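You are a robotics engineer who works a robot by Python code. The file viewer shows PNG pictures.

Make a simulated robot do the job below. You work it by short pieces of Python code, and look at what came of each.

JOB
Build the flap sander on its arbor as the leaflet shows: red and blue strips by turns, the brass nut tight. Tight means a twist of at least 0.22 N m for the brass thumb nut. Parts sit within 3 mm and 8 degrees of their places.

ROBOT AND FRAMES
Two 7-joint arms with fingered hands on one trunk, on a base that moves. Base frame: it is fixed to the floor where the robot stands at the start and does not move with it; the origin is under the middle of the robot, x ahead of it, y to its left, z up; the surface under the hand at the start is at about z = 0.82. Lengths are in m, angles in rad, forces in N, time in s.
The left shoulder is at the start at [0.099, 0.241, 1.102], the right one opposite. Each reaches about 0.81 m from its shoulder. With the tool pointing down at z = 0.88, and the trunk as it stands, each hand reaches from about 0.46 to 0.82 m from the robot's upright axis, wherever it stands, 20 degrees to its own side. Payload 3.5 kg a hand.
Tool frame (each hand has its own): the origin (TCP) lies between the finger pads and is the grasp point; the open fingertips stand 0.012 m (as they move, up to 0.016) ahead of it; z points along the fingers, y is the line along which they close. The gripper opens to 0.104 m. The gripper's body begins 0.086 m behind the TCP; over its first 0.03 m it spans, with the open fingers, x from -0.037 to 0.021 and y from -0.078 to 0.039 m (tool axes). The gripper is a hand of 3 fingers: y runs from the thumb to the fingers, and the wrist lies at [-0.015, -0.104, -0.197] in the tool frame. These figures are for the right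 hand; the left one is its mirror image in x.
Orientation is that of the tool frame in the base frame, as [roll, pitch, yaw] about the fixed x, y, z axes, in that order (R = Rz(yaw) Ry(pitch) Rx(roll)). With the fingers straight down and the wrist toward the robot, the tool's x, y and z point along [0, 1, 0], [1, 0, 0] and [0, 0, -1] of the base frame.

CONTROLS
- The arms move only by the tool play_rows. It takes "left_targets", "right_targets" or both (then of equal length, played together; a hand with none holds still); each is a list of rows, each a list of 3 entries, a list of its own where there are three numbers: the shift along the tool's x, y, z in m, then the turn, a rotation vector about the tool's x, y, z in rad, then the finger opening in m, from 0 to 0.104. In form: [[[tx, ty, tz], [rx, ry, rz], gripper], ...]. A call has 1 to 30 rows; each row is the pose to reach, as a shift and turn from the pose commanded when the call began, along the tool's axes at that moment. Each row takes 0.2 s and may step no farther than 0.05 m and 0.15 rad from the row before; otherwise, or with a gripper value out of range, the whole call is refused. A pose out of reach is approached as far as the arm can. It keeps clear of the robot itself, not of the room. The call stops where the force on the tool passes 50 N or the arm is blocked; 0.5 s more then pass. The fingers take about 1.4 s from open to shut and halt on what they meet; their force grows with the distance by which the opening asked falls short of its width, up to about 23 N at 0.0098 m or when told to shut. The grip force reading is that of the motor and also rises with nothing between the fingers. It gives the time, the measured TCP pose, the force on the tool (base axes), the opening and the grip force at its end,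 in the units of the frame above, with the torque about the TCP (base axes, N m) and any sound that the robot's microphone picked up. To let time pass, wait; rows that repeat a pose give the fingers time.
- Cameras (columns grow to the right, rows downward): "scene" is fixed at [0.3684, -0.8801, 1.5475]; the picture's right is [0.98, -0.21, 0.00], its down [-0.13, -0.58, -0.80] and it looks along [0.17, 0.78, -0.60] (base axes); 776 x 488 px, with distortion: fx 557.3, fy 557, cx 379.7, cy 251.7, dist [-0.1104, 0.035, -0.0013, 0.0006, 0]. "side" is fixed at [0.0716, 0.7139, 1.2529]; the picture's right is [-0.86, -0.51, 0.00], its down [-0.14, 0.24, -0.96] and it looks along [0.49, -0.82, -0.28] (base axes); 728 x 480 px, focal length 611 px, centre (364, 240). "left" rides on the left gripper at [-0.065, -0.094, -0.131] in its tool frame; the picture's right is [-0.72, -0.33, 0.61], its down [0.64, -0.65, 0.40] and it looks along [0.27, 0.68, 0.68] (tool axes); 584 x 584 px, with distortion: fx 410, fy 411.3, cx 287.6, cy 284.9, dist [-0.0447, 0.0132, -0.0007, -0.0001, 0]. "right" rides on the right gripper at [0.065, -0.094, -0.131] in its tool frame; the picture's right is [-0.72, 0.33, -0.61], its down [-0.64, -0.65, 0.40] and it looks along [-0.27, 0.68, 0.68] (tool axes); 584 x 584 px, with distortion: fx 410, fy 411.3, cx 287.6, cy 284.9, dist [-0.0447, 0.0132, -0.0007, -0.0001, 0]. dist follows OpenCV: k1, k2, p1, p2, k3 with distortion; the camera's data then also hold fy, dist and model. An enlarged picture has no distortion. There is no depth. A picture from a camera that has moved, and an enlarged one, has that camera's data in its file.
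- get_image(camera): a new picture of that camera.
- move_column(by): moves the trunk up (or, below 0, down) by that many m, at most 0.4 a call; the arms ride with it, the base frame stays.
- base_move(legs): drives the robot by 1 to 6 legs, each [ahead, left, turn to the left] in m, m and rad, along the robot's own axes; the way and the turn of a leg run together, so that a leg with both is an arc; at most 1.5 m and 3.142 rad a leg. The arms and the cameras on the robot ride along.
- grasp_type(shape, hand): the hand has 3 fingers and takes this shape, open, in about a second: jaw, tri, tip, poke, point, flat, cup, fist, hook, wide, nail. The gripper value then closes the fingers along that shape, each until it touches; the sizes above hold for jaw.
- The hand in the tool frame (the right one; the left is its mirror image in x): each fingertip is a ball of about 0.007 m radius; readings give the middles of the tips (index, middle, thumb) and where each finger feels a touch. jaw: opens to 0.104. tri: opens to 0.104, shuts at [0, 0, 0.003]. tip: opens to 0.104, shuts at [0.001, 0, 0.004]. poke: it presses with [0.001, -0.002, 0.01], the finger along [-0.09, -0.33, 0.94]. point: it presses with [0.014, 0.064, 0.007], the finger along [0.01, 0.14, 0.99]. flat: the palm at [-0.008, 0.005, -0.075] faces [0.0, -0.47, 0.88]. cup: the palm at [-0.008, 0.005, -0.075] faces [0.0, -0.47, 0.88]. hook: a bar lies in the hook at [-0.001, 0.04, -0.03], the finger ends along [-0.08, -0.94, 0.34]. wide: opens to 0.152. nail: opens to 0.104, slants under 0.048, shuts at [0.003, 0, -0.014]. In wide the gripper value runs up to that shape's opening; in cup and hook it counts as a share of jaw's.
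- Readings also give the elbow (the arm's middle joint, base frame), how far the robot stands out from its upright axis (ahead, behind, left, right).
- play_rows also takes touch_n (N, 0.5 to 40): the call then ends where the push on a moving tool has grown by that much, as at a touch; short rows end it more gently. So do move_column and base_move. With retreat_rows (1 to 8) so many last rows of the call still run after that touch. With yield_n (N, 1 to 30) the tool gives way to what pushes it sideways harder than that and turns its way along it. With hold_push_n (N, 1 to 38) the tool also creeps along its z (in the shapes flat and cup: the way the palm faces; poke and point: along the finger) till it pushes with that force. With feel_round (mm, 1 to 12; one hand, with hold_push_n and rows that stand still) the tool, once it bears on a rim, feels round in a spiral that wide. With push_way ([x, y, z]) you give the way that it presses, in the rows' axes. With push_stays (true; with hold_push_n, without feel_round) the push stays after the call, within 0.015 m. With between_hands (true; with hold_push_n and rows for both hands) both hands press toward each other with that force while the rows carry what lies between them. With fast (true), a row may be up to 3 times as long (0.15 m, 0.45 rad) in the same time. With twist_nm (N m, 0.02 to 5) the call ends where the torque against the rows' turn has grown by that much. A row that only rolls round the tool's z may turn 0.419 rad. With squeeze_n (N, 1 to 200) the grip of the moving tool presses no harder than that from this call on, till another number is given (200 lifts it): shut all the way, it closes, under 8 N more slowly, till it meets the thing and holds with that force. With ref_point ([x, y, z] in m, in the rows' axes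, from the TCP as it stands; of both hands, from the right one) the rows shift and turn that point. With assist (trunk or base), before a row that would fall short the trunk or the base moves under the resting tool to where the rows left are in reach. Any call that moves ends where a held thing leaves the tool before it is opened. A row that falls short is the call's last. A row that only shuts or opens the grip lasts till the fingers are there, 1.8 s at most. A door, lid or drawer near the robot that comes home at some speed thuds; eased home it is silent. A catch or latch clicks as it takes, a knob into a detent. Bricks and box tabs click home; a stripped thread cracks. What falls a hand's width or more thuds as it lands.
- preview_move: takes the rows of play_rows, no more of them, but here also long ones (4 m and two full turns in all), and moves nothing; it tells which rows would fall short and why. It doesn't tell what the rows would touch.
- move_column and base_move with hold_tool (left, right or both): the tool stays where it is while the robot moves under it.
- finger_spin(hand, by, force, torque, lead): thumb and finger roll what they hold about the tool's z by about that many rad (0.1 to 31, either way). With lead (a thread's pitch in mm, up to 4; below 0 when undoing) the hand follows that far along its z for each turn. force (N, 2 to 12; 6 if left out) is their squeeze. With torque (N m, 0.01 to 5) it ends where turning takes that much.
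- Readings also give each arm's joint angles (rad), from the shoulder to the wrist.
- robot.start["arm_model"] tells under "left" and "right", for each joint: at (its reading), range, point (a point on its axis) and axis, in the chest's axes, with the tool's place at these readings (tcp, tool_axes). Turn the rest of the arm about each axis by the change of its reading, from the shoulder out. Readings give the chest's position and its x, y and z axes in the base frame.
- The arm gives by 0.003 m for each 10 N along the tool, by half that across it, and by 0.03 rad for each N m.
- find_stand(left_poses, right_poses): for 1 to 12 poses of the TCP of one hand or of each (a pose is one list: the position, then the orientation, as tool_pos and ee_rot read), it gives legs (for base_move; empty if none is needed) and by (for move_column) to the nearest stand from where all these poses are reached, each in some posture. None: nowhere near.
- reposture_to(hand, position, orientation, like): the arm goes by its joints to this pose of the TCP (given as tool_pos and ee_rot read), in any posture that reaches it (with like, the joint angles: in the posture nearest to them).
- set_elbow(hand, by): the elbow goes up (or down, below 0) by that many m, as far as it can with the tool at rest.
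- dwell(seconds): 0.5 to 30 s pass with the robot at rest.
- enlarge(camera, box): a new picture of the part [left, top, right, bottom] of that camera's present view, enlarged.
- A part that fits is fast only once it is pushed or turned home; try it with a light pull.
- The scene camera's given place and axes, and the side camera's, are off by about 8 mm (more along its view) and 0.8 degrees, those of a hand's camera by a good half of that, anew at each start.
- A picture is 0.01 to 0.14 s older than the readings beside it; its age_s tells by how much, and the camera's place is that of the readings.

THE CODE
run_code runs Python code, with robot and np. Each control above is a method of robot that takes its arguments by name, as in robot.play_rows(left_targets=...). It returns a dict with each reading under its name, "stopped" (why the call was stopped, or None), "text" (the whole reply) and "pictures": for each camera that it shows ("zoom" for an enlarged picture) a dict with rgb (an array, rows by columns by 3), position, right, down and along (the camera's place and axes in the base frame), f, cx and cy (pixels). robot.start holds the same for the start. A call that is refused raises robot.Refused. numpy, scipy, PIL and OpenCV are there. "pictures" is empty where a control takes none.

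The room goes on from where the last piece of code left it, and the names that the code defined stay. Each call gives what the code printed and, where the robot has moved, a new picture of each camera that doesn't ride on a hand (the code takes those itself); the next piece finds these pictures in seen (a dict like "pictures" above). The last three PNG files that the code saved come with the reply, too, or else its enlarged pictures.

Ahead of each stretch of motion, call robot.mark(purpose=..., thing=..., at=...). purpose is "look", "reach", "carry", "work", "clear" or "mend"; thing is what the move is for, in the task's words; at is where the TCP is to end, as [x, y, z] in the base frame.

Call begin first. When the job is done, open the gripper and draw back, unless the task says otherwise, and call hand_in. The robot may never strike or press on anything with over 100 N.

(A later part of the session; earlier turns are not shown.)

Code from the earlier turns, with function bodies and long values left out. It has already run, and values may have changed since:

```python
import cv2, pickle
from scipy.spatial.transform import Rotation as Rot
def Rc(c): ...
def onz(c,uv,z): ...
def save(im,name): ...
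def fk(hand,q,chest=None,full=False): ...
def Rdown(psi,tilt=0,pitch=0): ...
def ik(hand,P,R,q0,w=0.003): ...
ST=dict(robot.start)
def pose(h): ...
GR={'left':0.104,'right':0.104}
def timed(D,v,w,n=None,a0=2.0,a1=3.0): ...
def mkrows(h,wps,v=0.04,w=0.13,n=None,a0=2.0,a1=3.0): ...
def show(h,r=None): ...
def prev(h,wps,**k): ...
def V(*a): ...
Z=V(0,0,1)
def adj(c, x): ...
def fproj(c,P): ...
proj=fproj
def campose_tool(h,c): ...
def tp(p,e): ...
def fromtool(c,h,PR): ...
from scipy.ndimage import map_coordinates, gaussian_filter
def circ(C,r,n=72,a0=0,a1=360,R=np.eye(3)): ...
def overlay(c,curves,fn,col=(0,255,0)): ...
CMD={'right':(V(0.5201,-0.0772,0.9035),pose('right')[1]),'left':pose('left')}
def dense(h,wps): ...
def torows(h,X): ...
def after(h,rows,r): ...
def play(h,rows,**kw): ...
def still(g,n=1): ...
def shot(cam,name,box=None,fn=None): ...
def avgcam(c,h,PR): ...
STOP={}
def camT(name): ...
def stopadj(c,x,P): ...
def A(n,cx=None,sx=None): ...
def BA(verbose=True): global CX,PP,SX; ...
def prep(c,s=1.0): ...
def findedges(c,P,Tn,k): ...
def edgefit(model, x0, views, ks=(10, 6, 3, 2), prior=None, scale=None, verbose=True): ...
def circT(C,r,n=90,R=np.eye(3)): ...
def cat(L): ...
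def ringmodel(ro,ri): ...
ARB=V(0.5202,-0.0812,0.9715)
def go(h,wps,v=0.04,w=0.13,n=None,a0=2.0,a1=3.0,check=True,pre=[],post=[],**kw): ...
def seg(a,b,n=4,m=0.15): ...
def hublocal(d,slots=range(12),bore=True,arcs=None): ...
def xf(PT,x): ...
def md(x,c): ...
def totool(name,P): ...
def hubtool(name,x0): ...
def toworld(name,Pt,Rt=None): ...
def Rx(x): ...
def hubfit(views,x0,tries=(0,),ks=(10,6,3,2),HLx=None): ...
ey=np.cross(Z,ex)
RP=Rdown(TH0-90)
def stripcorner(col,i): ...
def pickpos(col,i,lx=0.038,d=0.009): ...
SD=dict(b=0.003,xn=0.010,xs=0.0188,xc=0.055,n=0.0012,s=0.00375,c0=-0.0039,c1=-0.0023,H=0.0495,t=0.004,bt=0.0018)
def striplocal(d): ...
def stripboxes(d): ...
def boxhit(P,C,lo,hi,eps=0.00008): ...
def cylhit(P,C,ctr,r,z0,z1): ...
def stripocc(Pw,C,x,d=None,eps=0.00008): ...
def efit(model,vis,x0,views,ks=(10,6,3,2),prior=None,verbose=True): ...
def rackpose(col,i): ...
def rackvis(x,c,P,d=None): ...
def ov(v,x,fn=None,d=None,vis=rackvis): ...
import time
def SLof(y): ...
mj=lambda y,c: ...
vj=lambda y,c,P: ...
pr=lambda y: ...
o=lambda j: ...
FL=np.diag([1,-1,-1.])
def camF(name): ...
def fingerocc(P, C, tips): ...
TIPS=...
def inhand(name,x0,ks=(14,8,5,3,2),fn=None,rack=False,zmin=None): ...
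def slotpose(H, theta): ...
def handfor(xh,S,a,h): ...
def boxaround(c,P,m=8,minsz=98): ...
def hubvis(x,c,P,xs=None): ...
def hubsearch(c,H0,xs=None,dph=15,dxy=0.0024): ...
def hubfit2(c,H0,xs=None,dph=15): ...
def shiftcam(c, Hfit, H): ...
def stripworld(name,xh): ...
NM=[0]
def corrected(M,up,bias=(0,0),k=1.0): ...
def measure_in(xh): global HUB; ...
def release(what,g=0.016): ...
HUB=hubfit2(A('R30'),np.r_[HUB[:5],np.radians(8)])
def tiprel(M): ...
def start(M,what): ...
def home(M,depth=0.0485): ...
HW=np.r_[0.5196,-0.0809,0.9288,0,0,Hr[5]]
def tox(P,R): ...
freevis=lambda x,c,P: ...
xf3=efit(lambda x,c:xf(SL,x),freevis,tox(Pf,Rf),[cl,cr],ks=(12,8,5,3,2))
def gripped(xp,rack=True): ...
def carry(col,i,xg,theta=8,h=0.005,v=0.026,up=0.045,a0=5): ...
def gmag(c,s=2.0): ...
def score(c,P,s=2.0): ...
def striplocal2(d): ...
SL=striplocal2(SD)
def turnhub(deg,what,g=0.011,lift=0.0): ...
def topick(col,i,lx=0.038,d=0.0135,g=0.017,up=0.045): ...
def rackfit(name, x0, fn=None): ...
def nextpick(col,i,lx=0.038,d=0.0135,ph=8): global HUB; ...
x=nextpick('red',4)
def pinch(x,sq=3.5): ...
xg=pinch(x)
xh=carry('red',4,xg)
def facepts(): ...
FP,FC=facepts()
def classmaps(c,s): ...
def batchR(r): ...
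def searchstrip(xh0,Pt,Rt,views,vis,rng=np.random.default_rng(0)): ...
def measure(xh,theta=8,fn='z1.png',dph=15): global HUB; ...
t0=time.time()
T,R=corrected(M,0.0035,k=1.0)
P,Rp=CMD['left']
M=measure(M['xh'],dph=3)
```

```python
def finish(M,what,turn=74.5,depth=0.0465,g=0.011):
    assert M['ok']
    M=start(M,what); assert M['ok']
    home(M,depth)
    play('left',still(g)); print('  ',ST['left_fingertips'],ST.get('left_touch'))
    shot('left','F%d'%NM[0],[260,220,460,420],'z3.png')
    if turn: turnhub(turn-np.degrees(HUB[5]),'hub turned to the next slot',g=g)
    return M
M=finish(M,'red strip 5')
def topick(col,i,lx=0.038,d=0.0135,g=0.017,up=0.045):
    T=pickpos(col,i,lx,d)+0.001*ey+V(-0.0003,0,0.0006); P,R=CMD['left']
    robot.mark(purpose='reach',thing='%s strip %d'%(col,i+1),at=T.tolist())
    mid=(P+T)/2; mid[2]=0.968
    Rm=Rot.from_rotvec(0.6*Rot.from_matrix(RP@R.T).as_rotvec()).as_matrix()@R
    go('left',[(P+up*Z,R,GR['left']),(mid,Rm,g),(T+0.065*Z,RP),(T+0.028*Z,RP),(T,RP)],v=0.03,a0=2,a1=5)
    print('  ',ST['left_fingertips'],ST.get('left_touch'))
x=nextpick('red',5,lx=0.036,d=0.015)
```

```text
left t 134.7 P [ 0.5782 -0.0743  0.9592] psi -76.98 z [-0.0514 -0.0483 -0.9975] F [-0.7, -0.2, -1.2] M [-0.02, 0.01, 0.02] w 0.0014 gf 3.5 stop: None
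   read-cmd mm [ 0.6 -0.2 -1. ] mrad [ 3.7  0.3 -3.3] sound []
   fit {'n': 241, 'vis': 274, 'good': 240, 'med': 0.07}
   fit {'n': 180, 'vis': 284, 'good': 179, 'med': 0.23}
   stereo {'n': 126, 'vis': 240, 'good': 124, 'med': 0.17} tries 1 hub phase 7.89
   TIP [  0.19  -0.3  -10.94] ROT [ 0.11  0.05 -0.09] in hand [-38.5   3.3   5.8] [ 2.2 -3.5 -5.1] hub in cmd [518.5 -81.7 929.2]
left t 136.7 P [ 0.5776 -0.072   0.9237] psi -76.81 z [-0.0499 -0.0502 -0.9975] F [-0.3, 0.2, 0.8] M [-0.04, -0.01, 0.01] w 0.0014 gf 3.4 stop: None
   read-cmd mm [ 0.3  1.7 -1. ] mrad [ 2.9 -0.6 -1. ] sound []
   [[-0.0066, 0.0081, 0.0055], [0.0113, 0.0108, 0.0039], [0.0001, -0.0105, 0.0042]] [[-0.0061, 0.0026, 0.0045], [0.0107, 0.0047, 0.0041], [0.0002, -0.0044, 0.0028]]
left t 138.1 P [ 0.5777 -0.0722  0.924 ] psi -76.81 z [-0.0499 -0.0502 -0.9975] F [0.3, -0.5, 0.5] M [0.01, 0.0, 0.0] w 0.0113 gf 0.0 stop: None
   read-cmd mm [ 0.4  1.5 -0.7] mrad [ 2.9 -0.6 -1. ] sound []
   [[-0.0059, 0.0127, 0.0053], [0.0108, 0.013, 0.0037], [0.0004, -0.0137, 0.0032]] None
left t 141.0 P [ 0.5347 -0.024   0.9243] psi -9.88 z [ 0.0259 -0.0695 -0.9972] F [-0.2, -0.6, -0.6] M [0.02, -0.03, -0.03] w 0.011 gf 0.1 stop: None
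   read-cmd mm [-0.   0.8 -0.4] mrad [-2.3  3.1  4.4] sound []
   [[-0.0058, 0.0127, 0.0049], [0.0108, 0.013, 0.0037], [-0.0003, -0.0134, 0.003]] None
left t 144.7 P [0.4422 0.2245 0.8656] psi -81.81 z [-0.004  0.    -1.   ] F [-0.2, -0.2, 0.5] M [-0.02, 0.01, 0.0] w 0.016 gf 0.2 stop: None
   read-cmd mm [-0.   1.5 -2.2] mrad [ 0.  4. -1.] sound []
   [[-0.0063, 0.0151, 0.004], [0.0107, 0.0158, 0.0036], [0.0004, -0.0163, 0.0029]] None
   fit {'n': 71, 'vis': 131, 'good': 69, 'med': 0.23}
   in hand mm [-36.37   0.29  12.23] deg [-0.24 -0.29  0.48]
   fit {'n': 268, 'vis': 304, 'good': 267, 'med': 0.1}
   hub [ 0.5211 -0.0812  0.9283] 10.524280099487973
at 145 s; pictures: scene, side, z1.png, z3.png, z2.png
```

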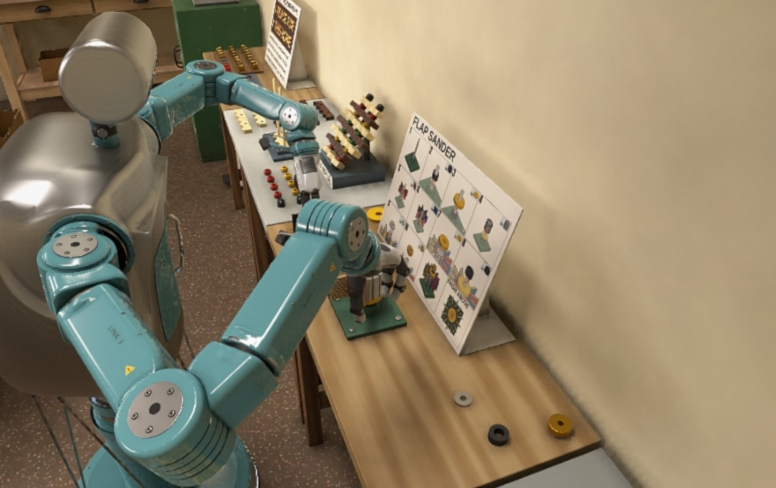

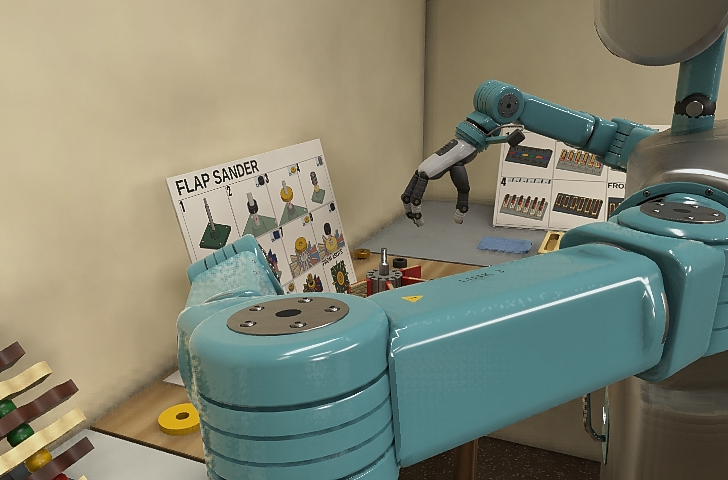

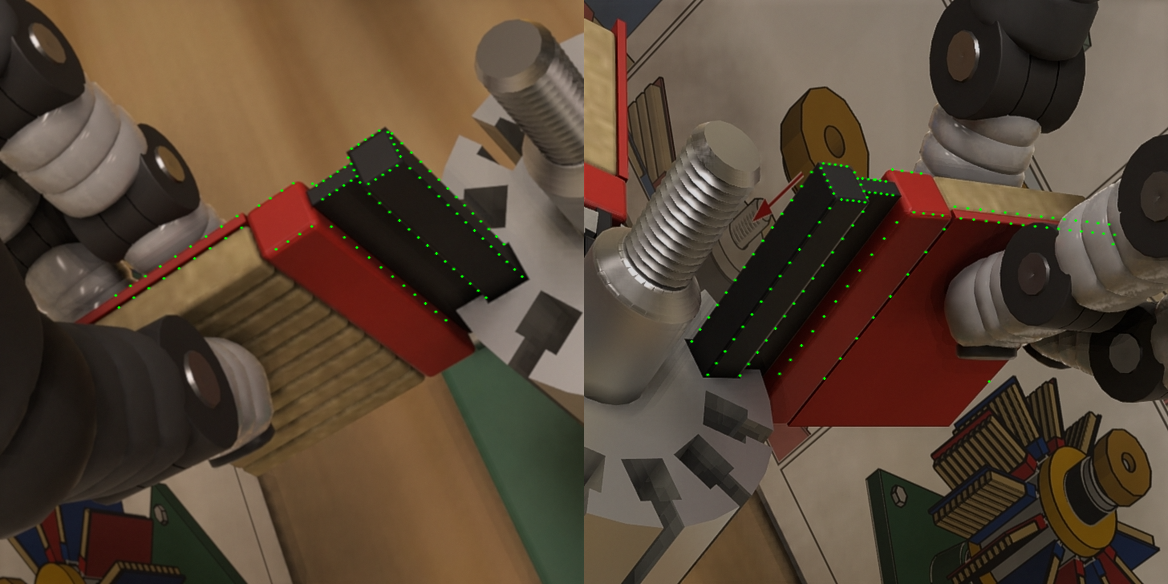

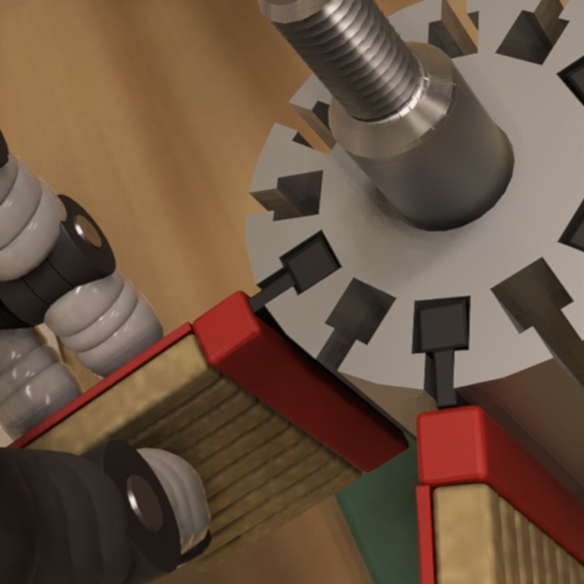

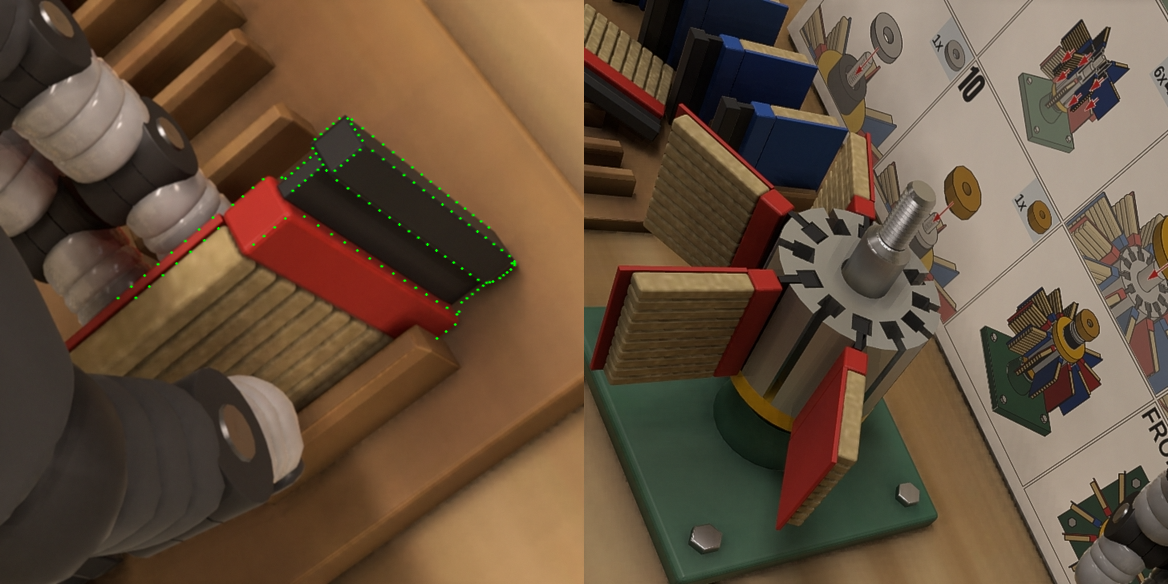

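```python
xg=pinch(x,4.0); xh=carry('red',5,xg,h=0.008)
M=measure(xh,dph=3)
```

```text
left t 146.1 P [0.4416 0.2234 0.8663] psi -81.81 z [-0.0018 -0.0019 -1.    ] F [0.5, 0.0, 0.7] M [0.0, -0.01, 0.03] w 0.0013 gf 3.5 stop: None
   read-cmd mm [-0.6  0.1 -1.5] mrad [-1.9  1.8 -1. ] sound []
   [[-0.0057, 0.0087, 0.005], [0.0106, 0.0088, 0.0049], [0.0005, -0.0117, 0.0034]] [[-0.0056, 0.0021, 0.0048], [0.0109, 0.0024, 0.0054], [0.0004, -0.0052, 0.003]]
   fit {'n': 71, 'vis': 130, 'good': 69, 'med': 0.3}
   in hand mm [-36.25   1.95  12.24] deg [-0.67  0.06  0.63]
left t 150.9 P [ 0.5761 -0.0723  0.9727] psi -81.35 z [ 0.0007  0.0017 -1.    ] F [0.3, -0.1, -0.1] M [0.03, 0.01, 0.05] w 0.0013 gf 4.1 stop: None
   read-cmd mm [ 0.7  2.2 -1.8] mrad [ 4.4 -4.6 -3. ] sound []
   [[-0.0057, 0.0087, 0.005], [0.0106, 0.0088, 0.0049], [0.0005, -0.0117, 0.0034]] [[-0.0054, 0.0026, 0.0053], [0.0111, 0.0022, 0.0042], [-0.0005, -0.0057, 0.0026]]
   fit {'n': 266, 'vis': 299, 'good': 266, 'med': 0.07}
   fit {'n': 188, 'vis': 285, 'good': 188, 'med': 0.37}
   stereo {'n': 166, 'vis': 311, 'good': 158, 'med': 0.23} tries 1 hub phase 10.52
   TIP [ 0.25 -0.01  6.25] ROT [ 0.52 -0.17 -1.07] in hand [-35.9   0.5  11.1] [ 0.5 -0.1  0.9] hub in cmd [518.9 -82.7 929.4]
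at 151 s; pictures: scene, side, z3.png, z1.png
```

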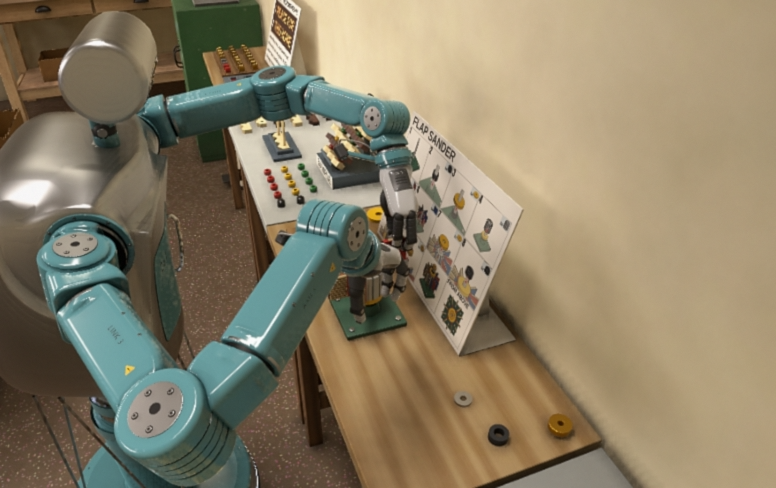

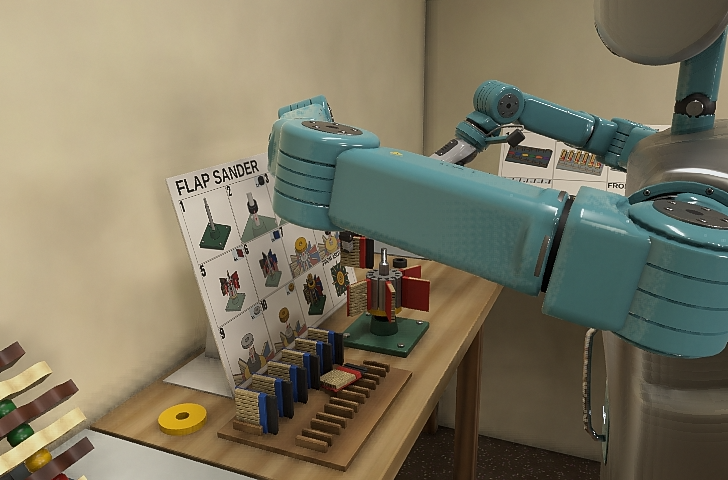

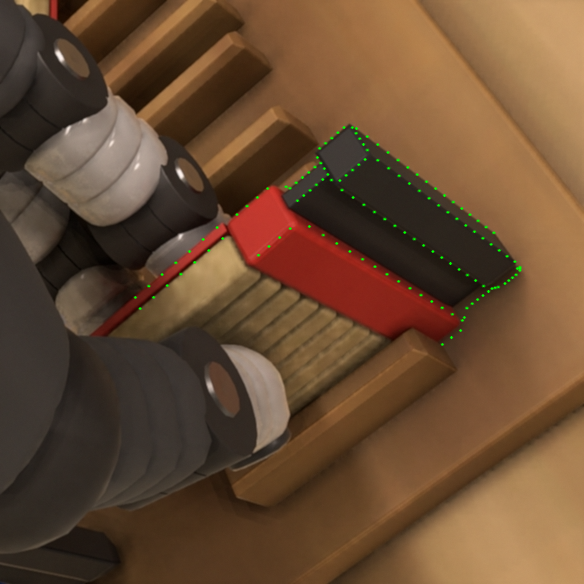

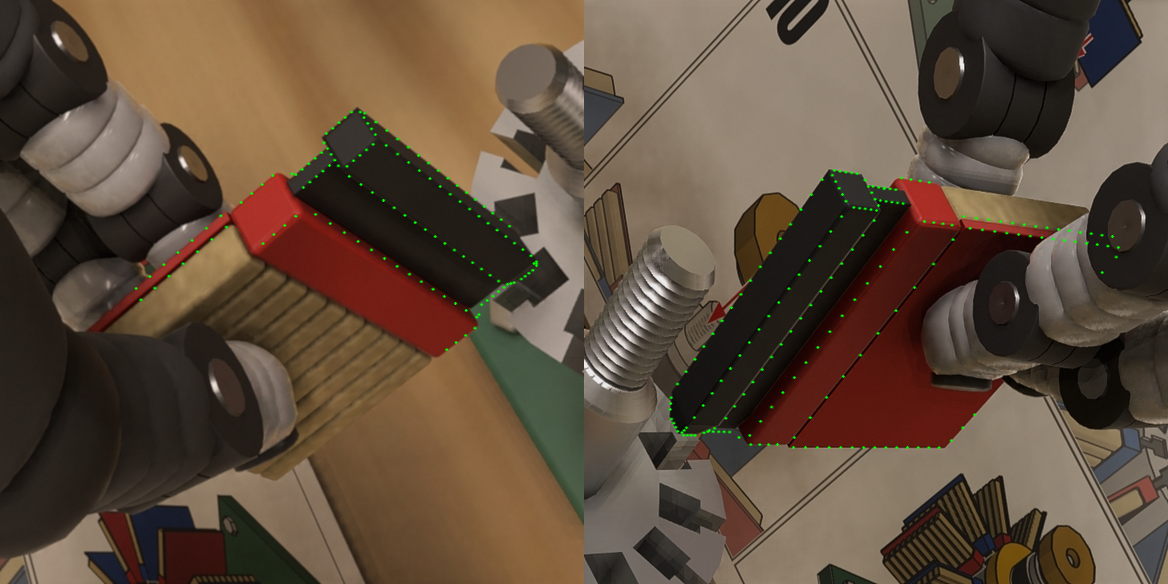

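```python
M=finish(M,'red strip 6',turn=73.5)
shot('right','R70',[30,10,330,310],'z2.png')
```

```text
left t 152.3 P [ 0.5754 -0.0717  0.9558] psi -80.43 z [-0.0005 -0.0149 -0.9999] F [0.1, 0.0, 0.4] M [-0.04, -0.03, 0.02] w 0.001 gf 3.8 stop: None
   read-cmd mm [ 0.3  2.  -1.9] mrad [-4.6 -4.2 -1.9] sound []
   fit {'n': 248, 'vis': 276, 'good': 248, 'med': 0.06}
   fit {'n': 182, 'vis': 281, 'good': 182, 'med': 0.29}
   stereo {'n': 130, 'vis': 236, 'good': 126, 'med': 0.17} tries 1 hub phase 10.55
   TIP [ 0.18 -0.17 -9.78] ROT [-0.04  0.46 -0.8 ] in hand [-35.5   0.9  11.4] [0.8 0.3 0.4] hub in cmd [518.7 -82.2 929.1]
left t 154.5 P [ 0.575  -0.0729  0.9201] psi -79.97 z [-0.0006 -0.0139 -0.9999] F [-0.5, -0.4, -0.5] M [0.03, 0.03, -0.02] w 0.001 gf 4.1 stop: None
   read-cmd mm [ 0.3  0.4 -1. ] mrad [-4.7 -0.2 -0.9] sound []
   [[-0.0057, 0.0087, 0.005], [0.0106, 0.0088, 0.0049], [0.0005, -0.0117, 0.0034]] [[-0.0056, 0.0032, 0.0055], [0.0112, 0.0025, 0.0035], [-0.0005, -0.005, 0.0037]]
left t 155.9 P [ 0.575  -0.073   0.9204] psi -79.97 z [-0.0006 -0.0139 -0.9999] F [-0.2, 0.6, 0.6] M [0.05, -0.02, 0.02] w 0.0103 gf 0.0 stop: None
   read-cmd mm [ 0.3  0.3 -0.7] mrad [-4.7 -0.2 -0.9] sound []
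   [[-0.0057, 0.0129, 0.0036], [0.011, 0.0132, 0.0044], [-0.0004, -0.0137, 0.003]] None
left t 158.6 P [ 0.5365 -0.0275  0.9196] psi -16.83 z [ 0.0129 -0.0112 -0.9999] F [0.0, 0.1, 0.0] M [0.0, 0.0, 0.04] w 0.011 gf 0.1 stop: None
   read-cmd mm [-0.3  0.6 -1.5] mrad [-6.4 -5.   2.4] sound []
   [[-0.0057, 0.0129, 0.0036], [0.011, 0.0132, 0.0044], [-0.0004, -0.0137, 0.003]] None
at 159 s; pictures: scene, side, z1.png, z3.png, z2.png
```

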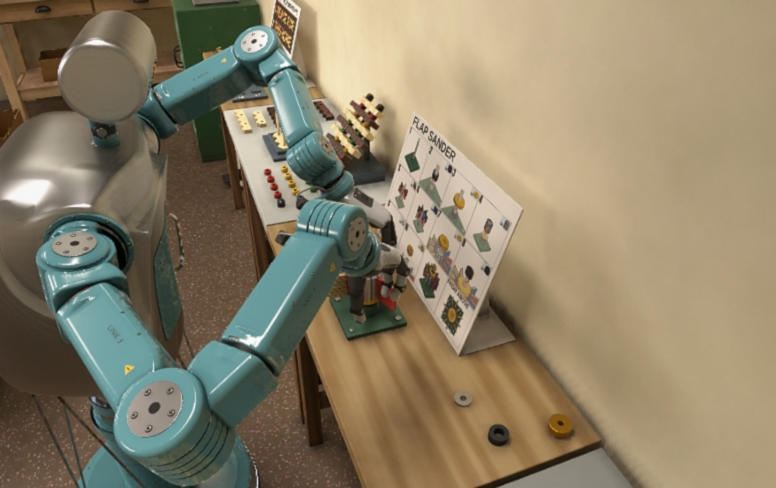

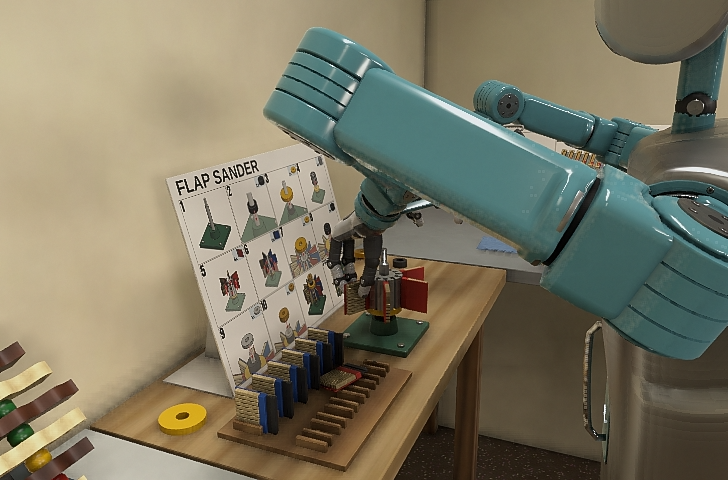

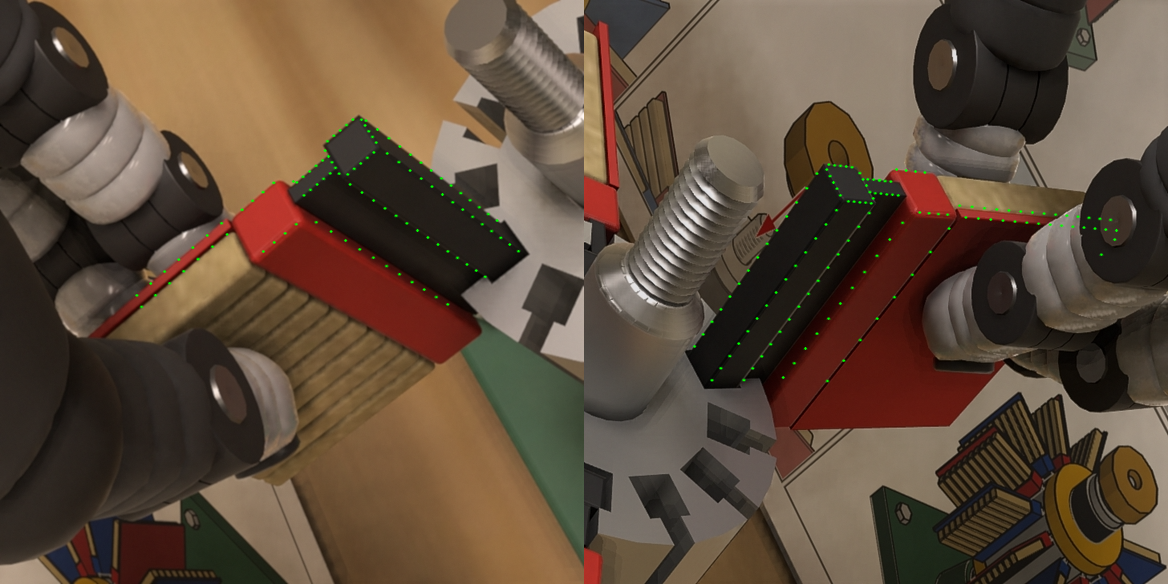

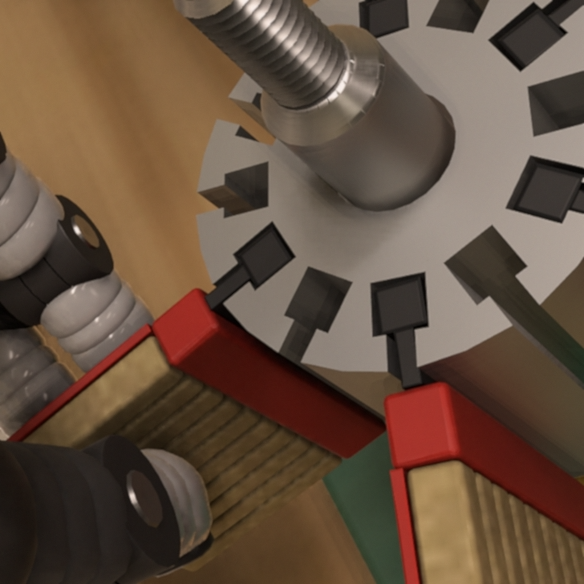

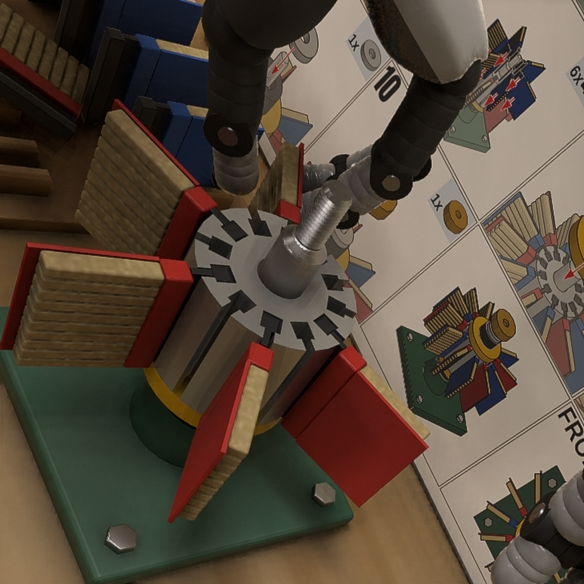

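```python
shot('side','D71',[300,340,400,410]); shot('right','R71',[0,0,130,130]); STOP['R71']=('r',67.3); shot('right','R71h',[105,85,245,225]); STOP['R71h']=('r',67.3)
Hr=hubfit2(A('R71h'),np.r_[0.521,-0.0812,0.9284,0,0,np.radians(8)]); HUB=np.r_[HW[:3],0,0,Hr[5]]; print(np.degrees(HUB[5]))
cr=shiftcam(A('R71'),Hr,HUB); cd=A('D71')
xf3b=efit(lambda x,c:xf(SL,x),freevis,xf3,[cd,cr],ks=(12,8,5,3,2)); print(xf3,xf3b)
ov(cd,xf3b,'z1.png',None,freevis); ov(cr,xf3b,'z2.png',None,freevis)
def Rhor(alpha):
    a=np.radians(alpha); z=V(np.cos(a),np.sin(a),0); x=-Z; return np.c_[x,np.cross(z,x),z]
q=np.array(ST['right_joint angles'])
for P,R in [(V(0.47,-0.1,1.02),Rdown(55)),(V(0.457,0.095,0.98),Rdown(70)),(V(0.457,0.095,0.848),Rdown(70)),(V(0.457,0.095,0.93),Rdown(80,-20)),(V(0.457,0.095,0.98),Rdown(100,-55)),(V(0.46,0.09,1.0),Rhor(25))]:
    q,e=ik('right',P,R,q); pts=fk('right',q,full=True)[2]; print(np.round(q,2),round(e,4),pts[3],pts[5],R[:,2])
q=np.array(ST['left_joint angles'])
for P,R in [(V(0.46,0.10,1.06),Rdown(25)),(V(0.46,0.10,1.025),Rdown(25))]:
    q,e=ik('left',P,R,q); pts=fk('left',q,full=True)[2]; print(np.round(q,2),round(e,4),pts[3],pts[5])
print(ST['left_joint angles'],ST['left_elbow'])
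```

```text
fit {'n': 274, 'vis': 305, 'good': 274, 'med': 0.08}
4.5684973771534
   fit {'n': 137, 'vis': 266, 'good': 125, 'med': 0.19}
[0.4992 0.0635 0.8399 0.6669 1.6836 1.0911] [0.5002 0.0611 0.8404 0.6711 1.684  1.056 ]
[ 1.79  0.8  -1.16  2.07  1.56 -1.32  0.34] 0.0 [ 0.329  -0.4373  1.1146] [ 0.4225 -0.1942  1.2173] [ 0.  0. -1.]
[ 1.78  0.21 -1.31  1.76  1.4  -1.21  0.33] 0.0 [ 0.3999 -0.2768  1.1065] [ 0.4355 -0.0083  1.1773] [ 0.  0. -1.]
[ 1.54  0.24 -1.48  1.77  1.14 -1.03  0.34] 0.0 [ 0.3901 -0.2842  1.032 ] [ 0.4355 -0.0083  1.0453] [ 0.  0. -1.]
[ 1.74  0.21 -1.47  1.94  1.04 -1.16  0.29] 0.0 [ 0.3996 -0.2767  1.092 ] [0.3864 0.0014 1.1206] [ 0.3368 -0.0594 -0.9397]
[ 1.78  0.31 -1.56  2.24  0.55 -1.09  0.11] 0.0 [ 0.395  -0.3052  1.1021] [ 0.3245 -0.0344  1.1056] [ 0.8067  0.1422 -0.5736]
[ 1.47  0.52 -1.62  2.31 -0.3  -0.71 -0.06] 0.0001 [ 0.3599 -0.3657  1.0144] [ 0.3253 -0.088   1.0153] [0.9063 0.4226 0.    ]
[ 2.71  0.39 -1.97  2.07  1.71 -1.45  1.95] 0.0 [0.2847 0.3305 1.326 ] [0.3589 0.0695 1.2573]
[ 2.65  0.37 -2.01  2.13  1.64 -1.41  2.04] 0.0 [0.2977 0.3259 1.3164] [0.3589 0.0695 1.2223]
[2.246, 0.182, -2.037, 1.799, 1.22, -0.956, 1.517] [0.3741, 0.2671, 1.2252]
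at 159 s; pictures: z1.png, z2.png
```

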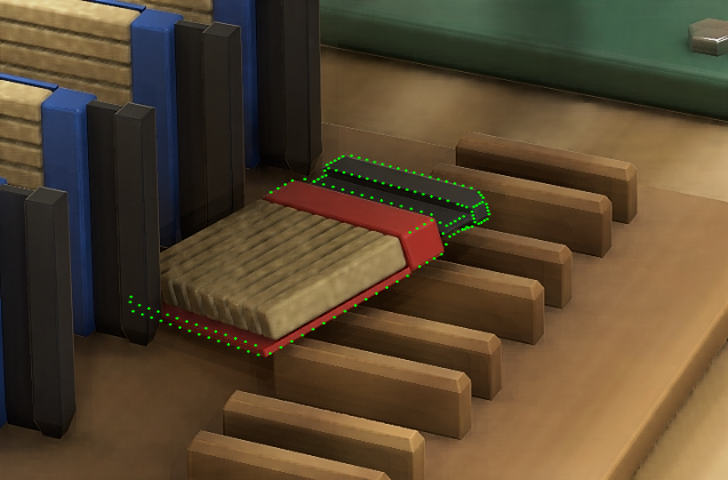

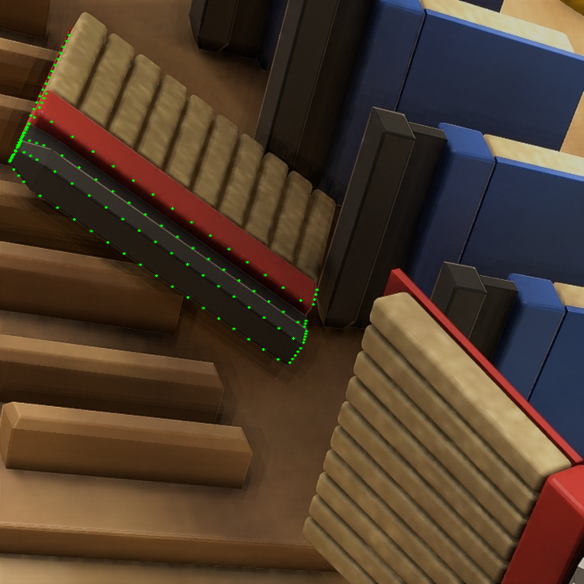

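```python
xf3=xf3b; p=xf3[:3]+Rx(xf3)@V(0.028,0.004,-0.034); print(p)
T=V(p[0]-0.001,p[1],0.868); P,R=CMD['left']
robot.mark(purpose='mend',thing='fallen red strip',at=(T-0.009*Z).tolist())
mid=(P+T)/2; mid[2]=0.968
go('left',[(P+0.045*Z,R,0.011),(mid,Rdown(-55),0.004),(T+0.05*Z,RP),(T+0.02*Z,RP),(T,RP)],v=0.03,a1=4)
go('left',[(T-0.012*Z,RP)],n=5,a0=0.1,a1=0.1,check=False,touch_n=2)
print(ST['left_fingertips'],ST.get('left_touch'))
shot('left','L72',[200,230,460,490],'z1.png'); shot('right','R72',[0,0,130,130],'z2.png'); shot('side','D72',[300,330,400,410],'z3.png')
```

```text
[0.4801 0.0996 0.8487]
left t 161.8 P [0.4794 0.1    0.8668] psi -81.63 z [ 0.0006  0.0027 -1.    ] F [0.5, -0.2, -0.2] M [0.01, -0.01, -0.02] w 0.003 gf 0.0 stop: None
   read-cmd mm [ 0.3  0.4 -1.2] mrad [ 2.7 -0.6  2. ] sound []
left t 163.2 P [0.4795 0.1024 0.8602] psi -81.63 z [ 0.0006  0.0027 -1.    ] F [-0.3, -0.6, 0.3] M [0.0, 0.01, -0.02] w 0.0053 gf 0.0 stop: stopped in row 5 (left hand): the force on the tool changed by as much as was asked; the commanded pose now lies on the row's line, as far along as the tool got
   read-cmd mm [0. 0. 0.] mrad [0. 0. 0.] sound []
[[-0.0059, 0.0092, 0.0047], [0.0107, 0.0089, 0.0035], [-0.0001, -0.0095, 0.0024]] None
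at 163 s; pictures: scene, side, z1.png, z2.png, z3.png
```

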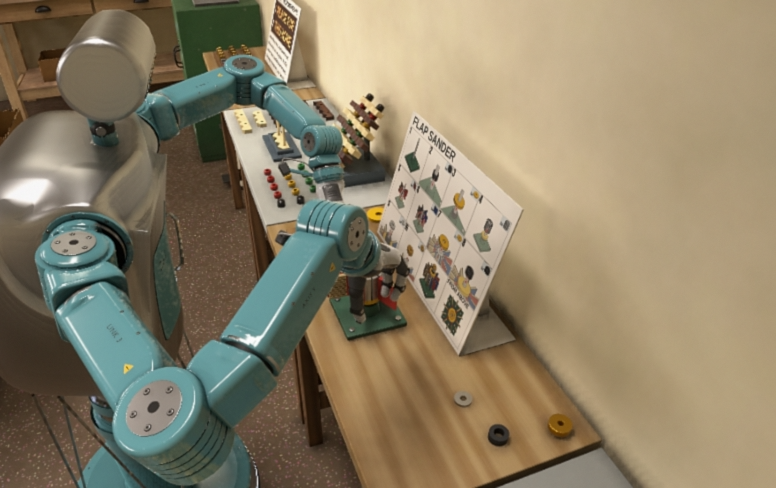

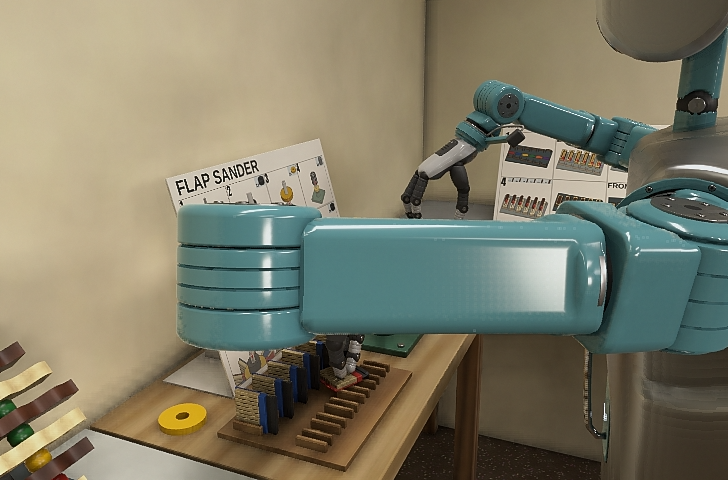

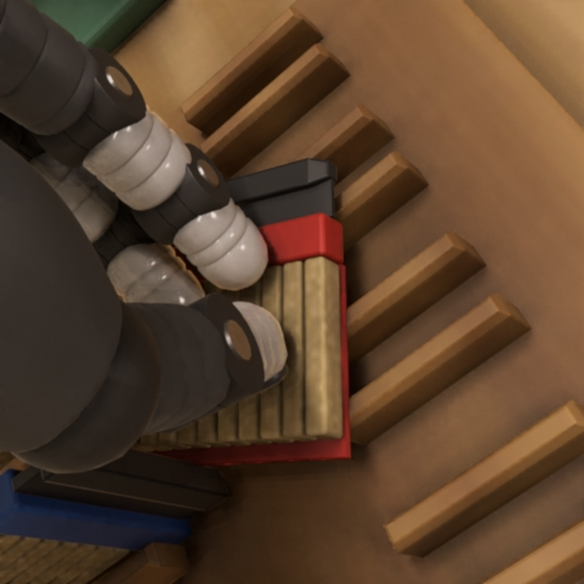

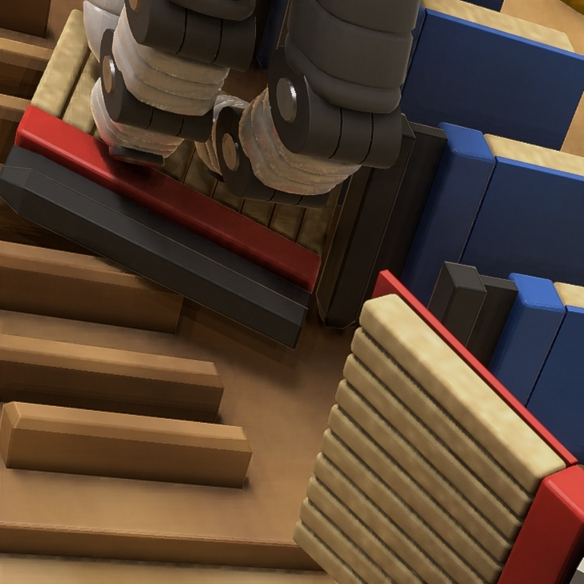

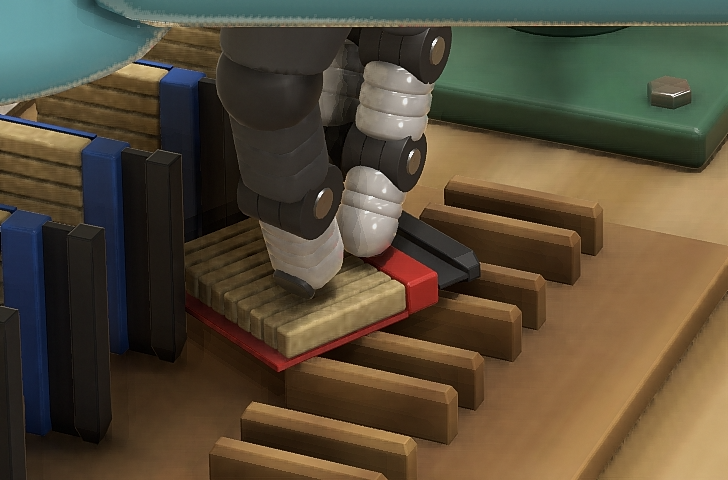

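```python
rows=[[[0,0,0],[0,0,0],0.004]]*1+[[[-d,0,0],[0,0,0],0.004] for d in (0.001,0.004,0.009,0.014,0.019,0.023,0.026)]
play('left',rows,hold_push_n=2)
print(ST['left_fingertips'],ST.get('left_touch'))
shot('left','L73',[200,230,460,490],'z1.png'); shot('right','R73',[0,0,130,130],'z2.png'); shot('side','D73',[300,330,400,410],'z3.png')
```

```text
left t 165.3 P [0.453  0.0964 0.8609] psi -81.63 z [ 0.0003  0.0047 -1.    ] F [1.1, 0.2, 0.5] M [-0.01, -0.01, 0.02] w 0.0039 gf 0.1 stop: None
   read-cmd mm [-0.8 -2.2  0.7] mrad [2.  0.3 0. ] sound []
[[-0.0059, 0.0092, 0.0047], [0.0107, 0.0089, 0.0035], [-0.0002, -0.0105, 0.0026]] [None, None, [-0.0036, -0.0127, 0.0113]]
at 165 s; pictures: scene, side, z1.png, z2.png, z3.png
```

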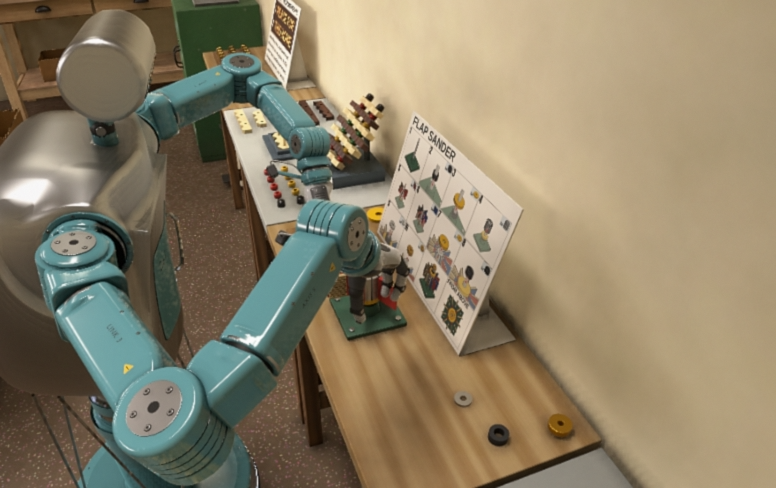

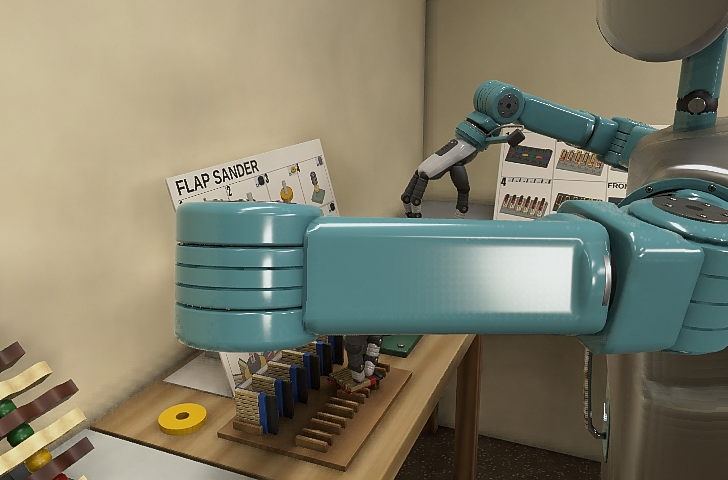

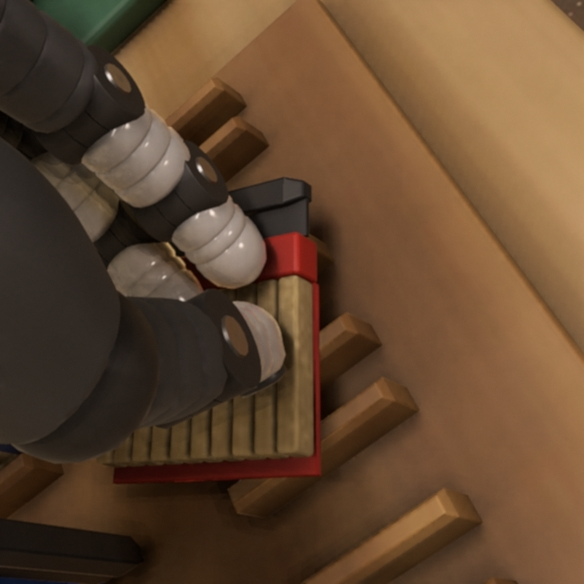

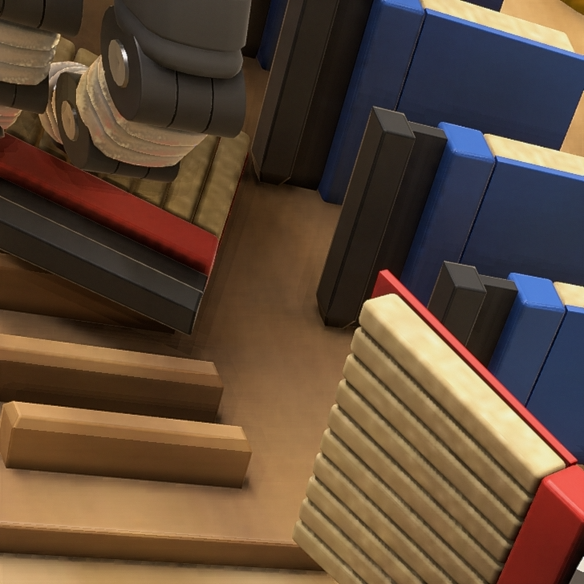

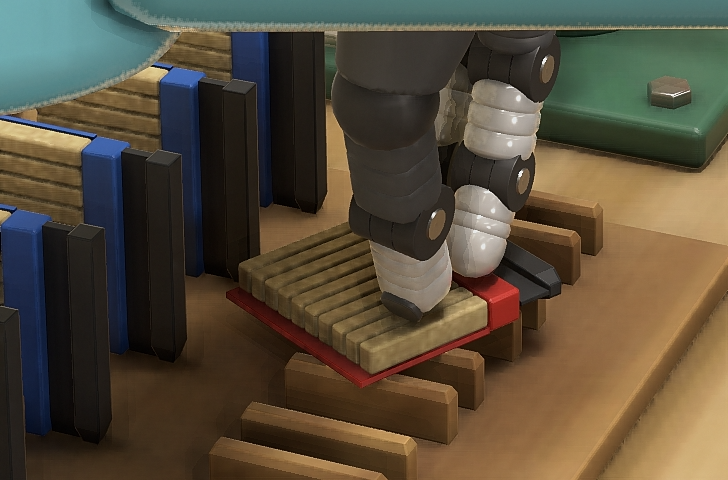

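```python
CMD['left']=(CMD['left'][0]+V(-0.0004,-0.0024,0.0008),CMD['left'][1])
P,R=CMD['left']; T=V(0.46,0.245,1.0)
robot.mark(purpose='mend',thing='fallen red strip',at=T.tolist())
go('left',[(P+0.05*Z,R,0.004),(V(0.455,0.15,0.99),Rdown(-74),0.02),(T,Rdown(-65),0.022)],v=0.034,a1=4)
shot('left','L74',fn='z1.png'); shot('right','R74',[0,0,130,130],'z2.png'); STOP['R74']=('r',67.3); shot('side','D74',[300,330,400,410],'z3.png')
```

```text
left t 167.8 P [0.4601 0.2458 0.9985] psi -65.19 z [-0.0021 -0.0003 -1.    ] F [0.2, -0.4, -0.4] M [-0.06, 0.02, -0.01] w 0.0211 gf 0.1 stop: None
   read-cmd mm [ 0.1  0.8 -1.5] mrad [-0.3  2.1 -3.3] sound []
at 168 s; pictures: scene, side, z1.png, z2.png, z3.png
```

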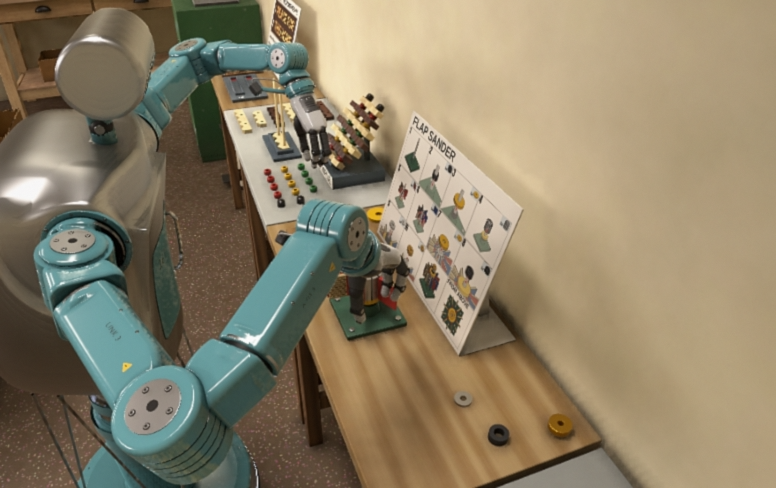

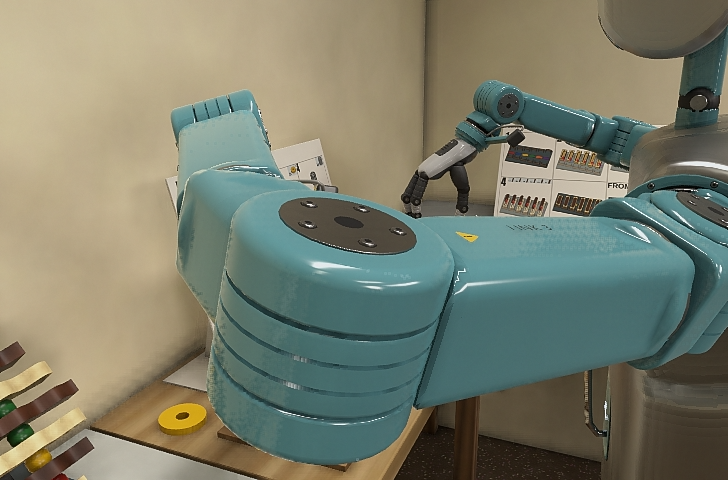

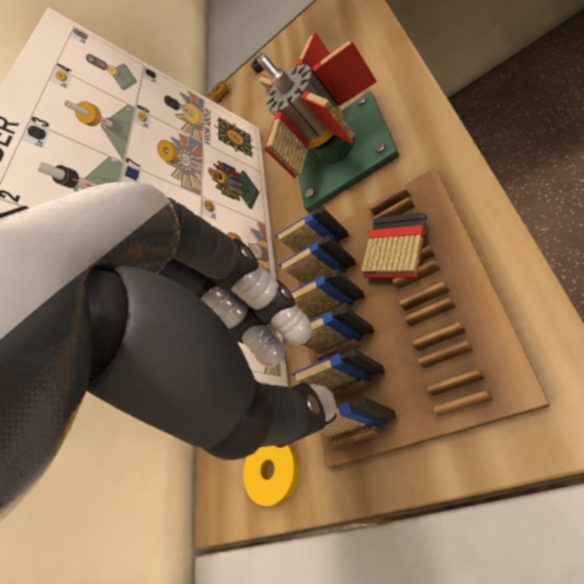

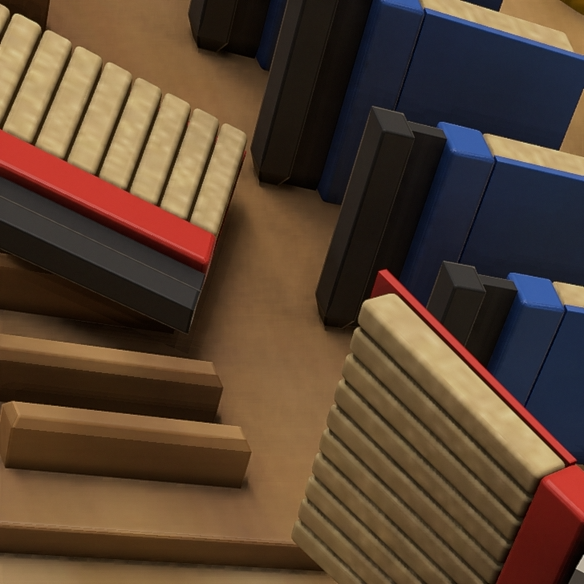

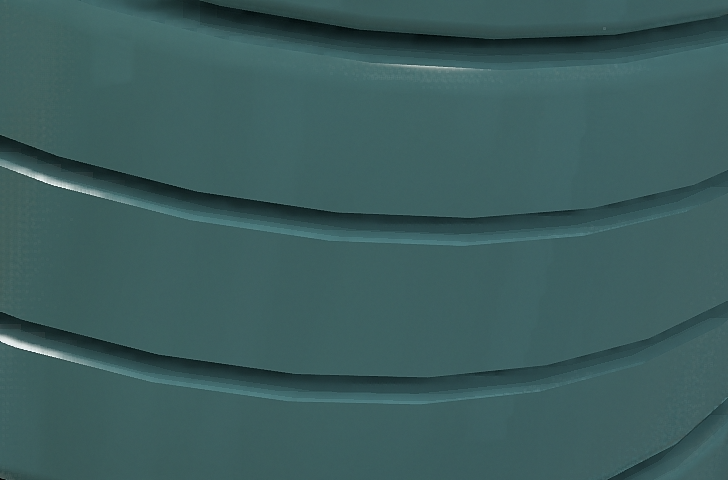

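```python
shot('left','L74b',[340,190,450,300]); shot('left','L74h',[240,40,340,140])
Hl=hubfit2(A('L74h'),HUB,None,3); print(Hl)
cl=shiftcam(A('L74b'),Hl,HUB); cr=shiftcam(A('R74'),Hr,HUB)
a=onz(cl,(113,467),0.842); b=onz(cl,(408,467),0.842); print(a,b,np.linalg.norm(a-b))
zt=(a-b)/np.linalg.norm(a-b); xo=np.cross(Z,zt); R0s=np.c_[xo,Z,zt]
x0=tox(a-R0s@V(0.055,-0.003,0),R0s)
xf3=efit(lambda x,c:xf(SL,x),freevis,x0,[cl,cr],ks=(16,12,8,5,3,2)); print(xf3[:3]); print(Rx(xf3))
save(np.hstack([ov(cl,xf3,None,None,freevis),ov(cr,xf3,None,None,freevis)]),'z1.png')
```

```text
fit {'n': 206, 'vis': 305, 'good': 206, 'med': 0.21}
[ 0.5198 -0.0813  0.9286  0.0005 -0.0003  0.1134]
[0.5076 0.112  0.842 ] [0.4587 0.132  0.842 ] 0.05284422203589954
   fit {'n': 97, 'vis': 287, 'good': 92, 'med': 0.15}
[0.4851 0.0619 0.8459]
[[ 0.3746  0.0062  0.9272]
 [ 0.9272 -0.0008 -0.3746]
 [-0.0016  1.     -0.006 ]]
at 168 s; pictures: z1.png
```

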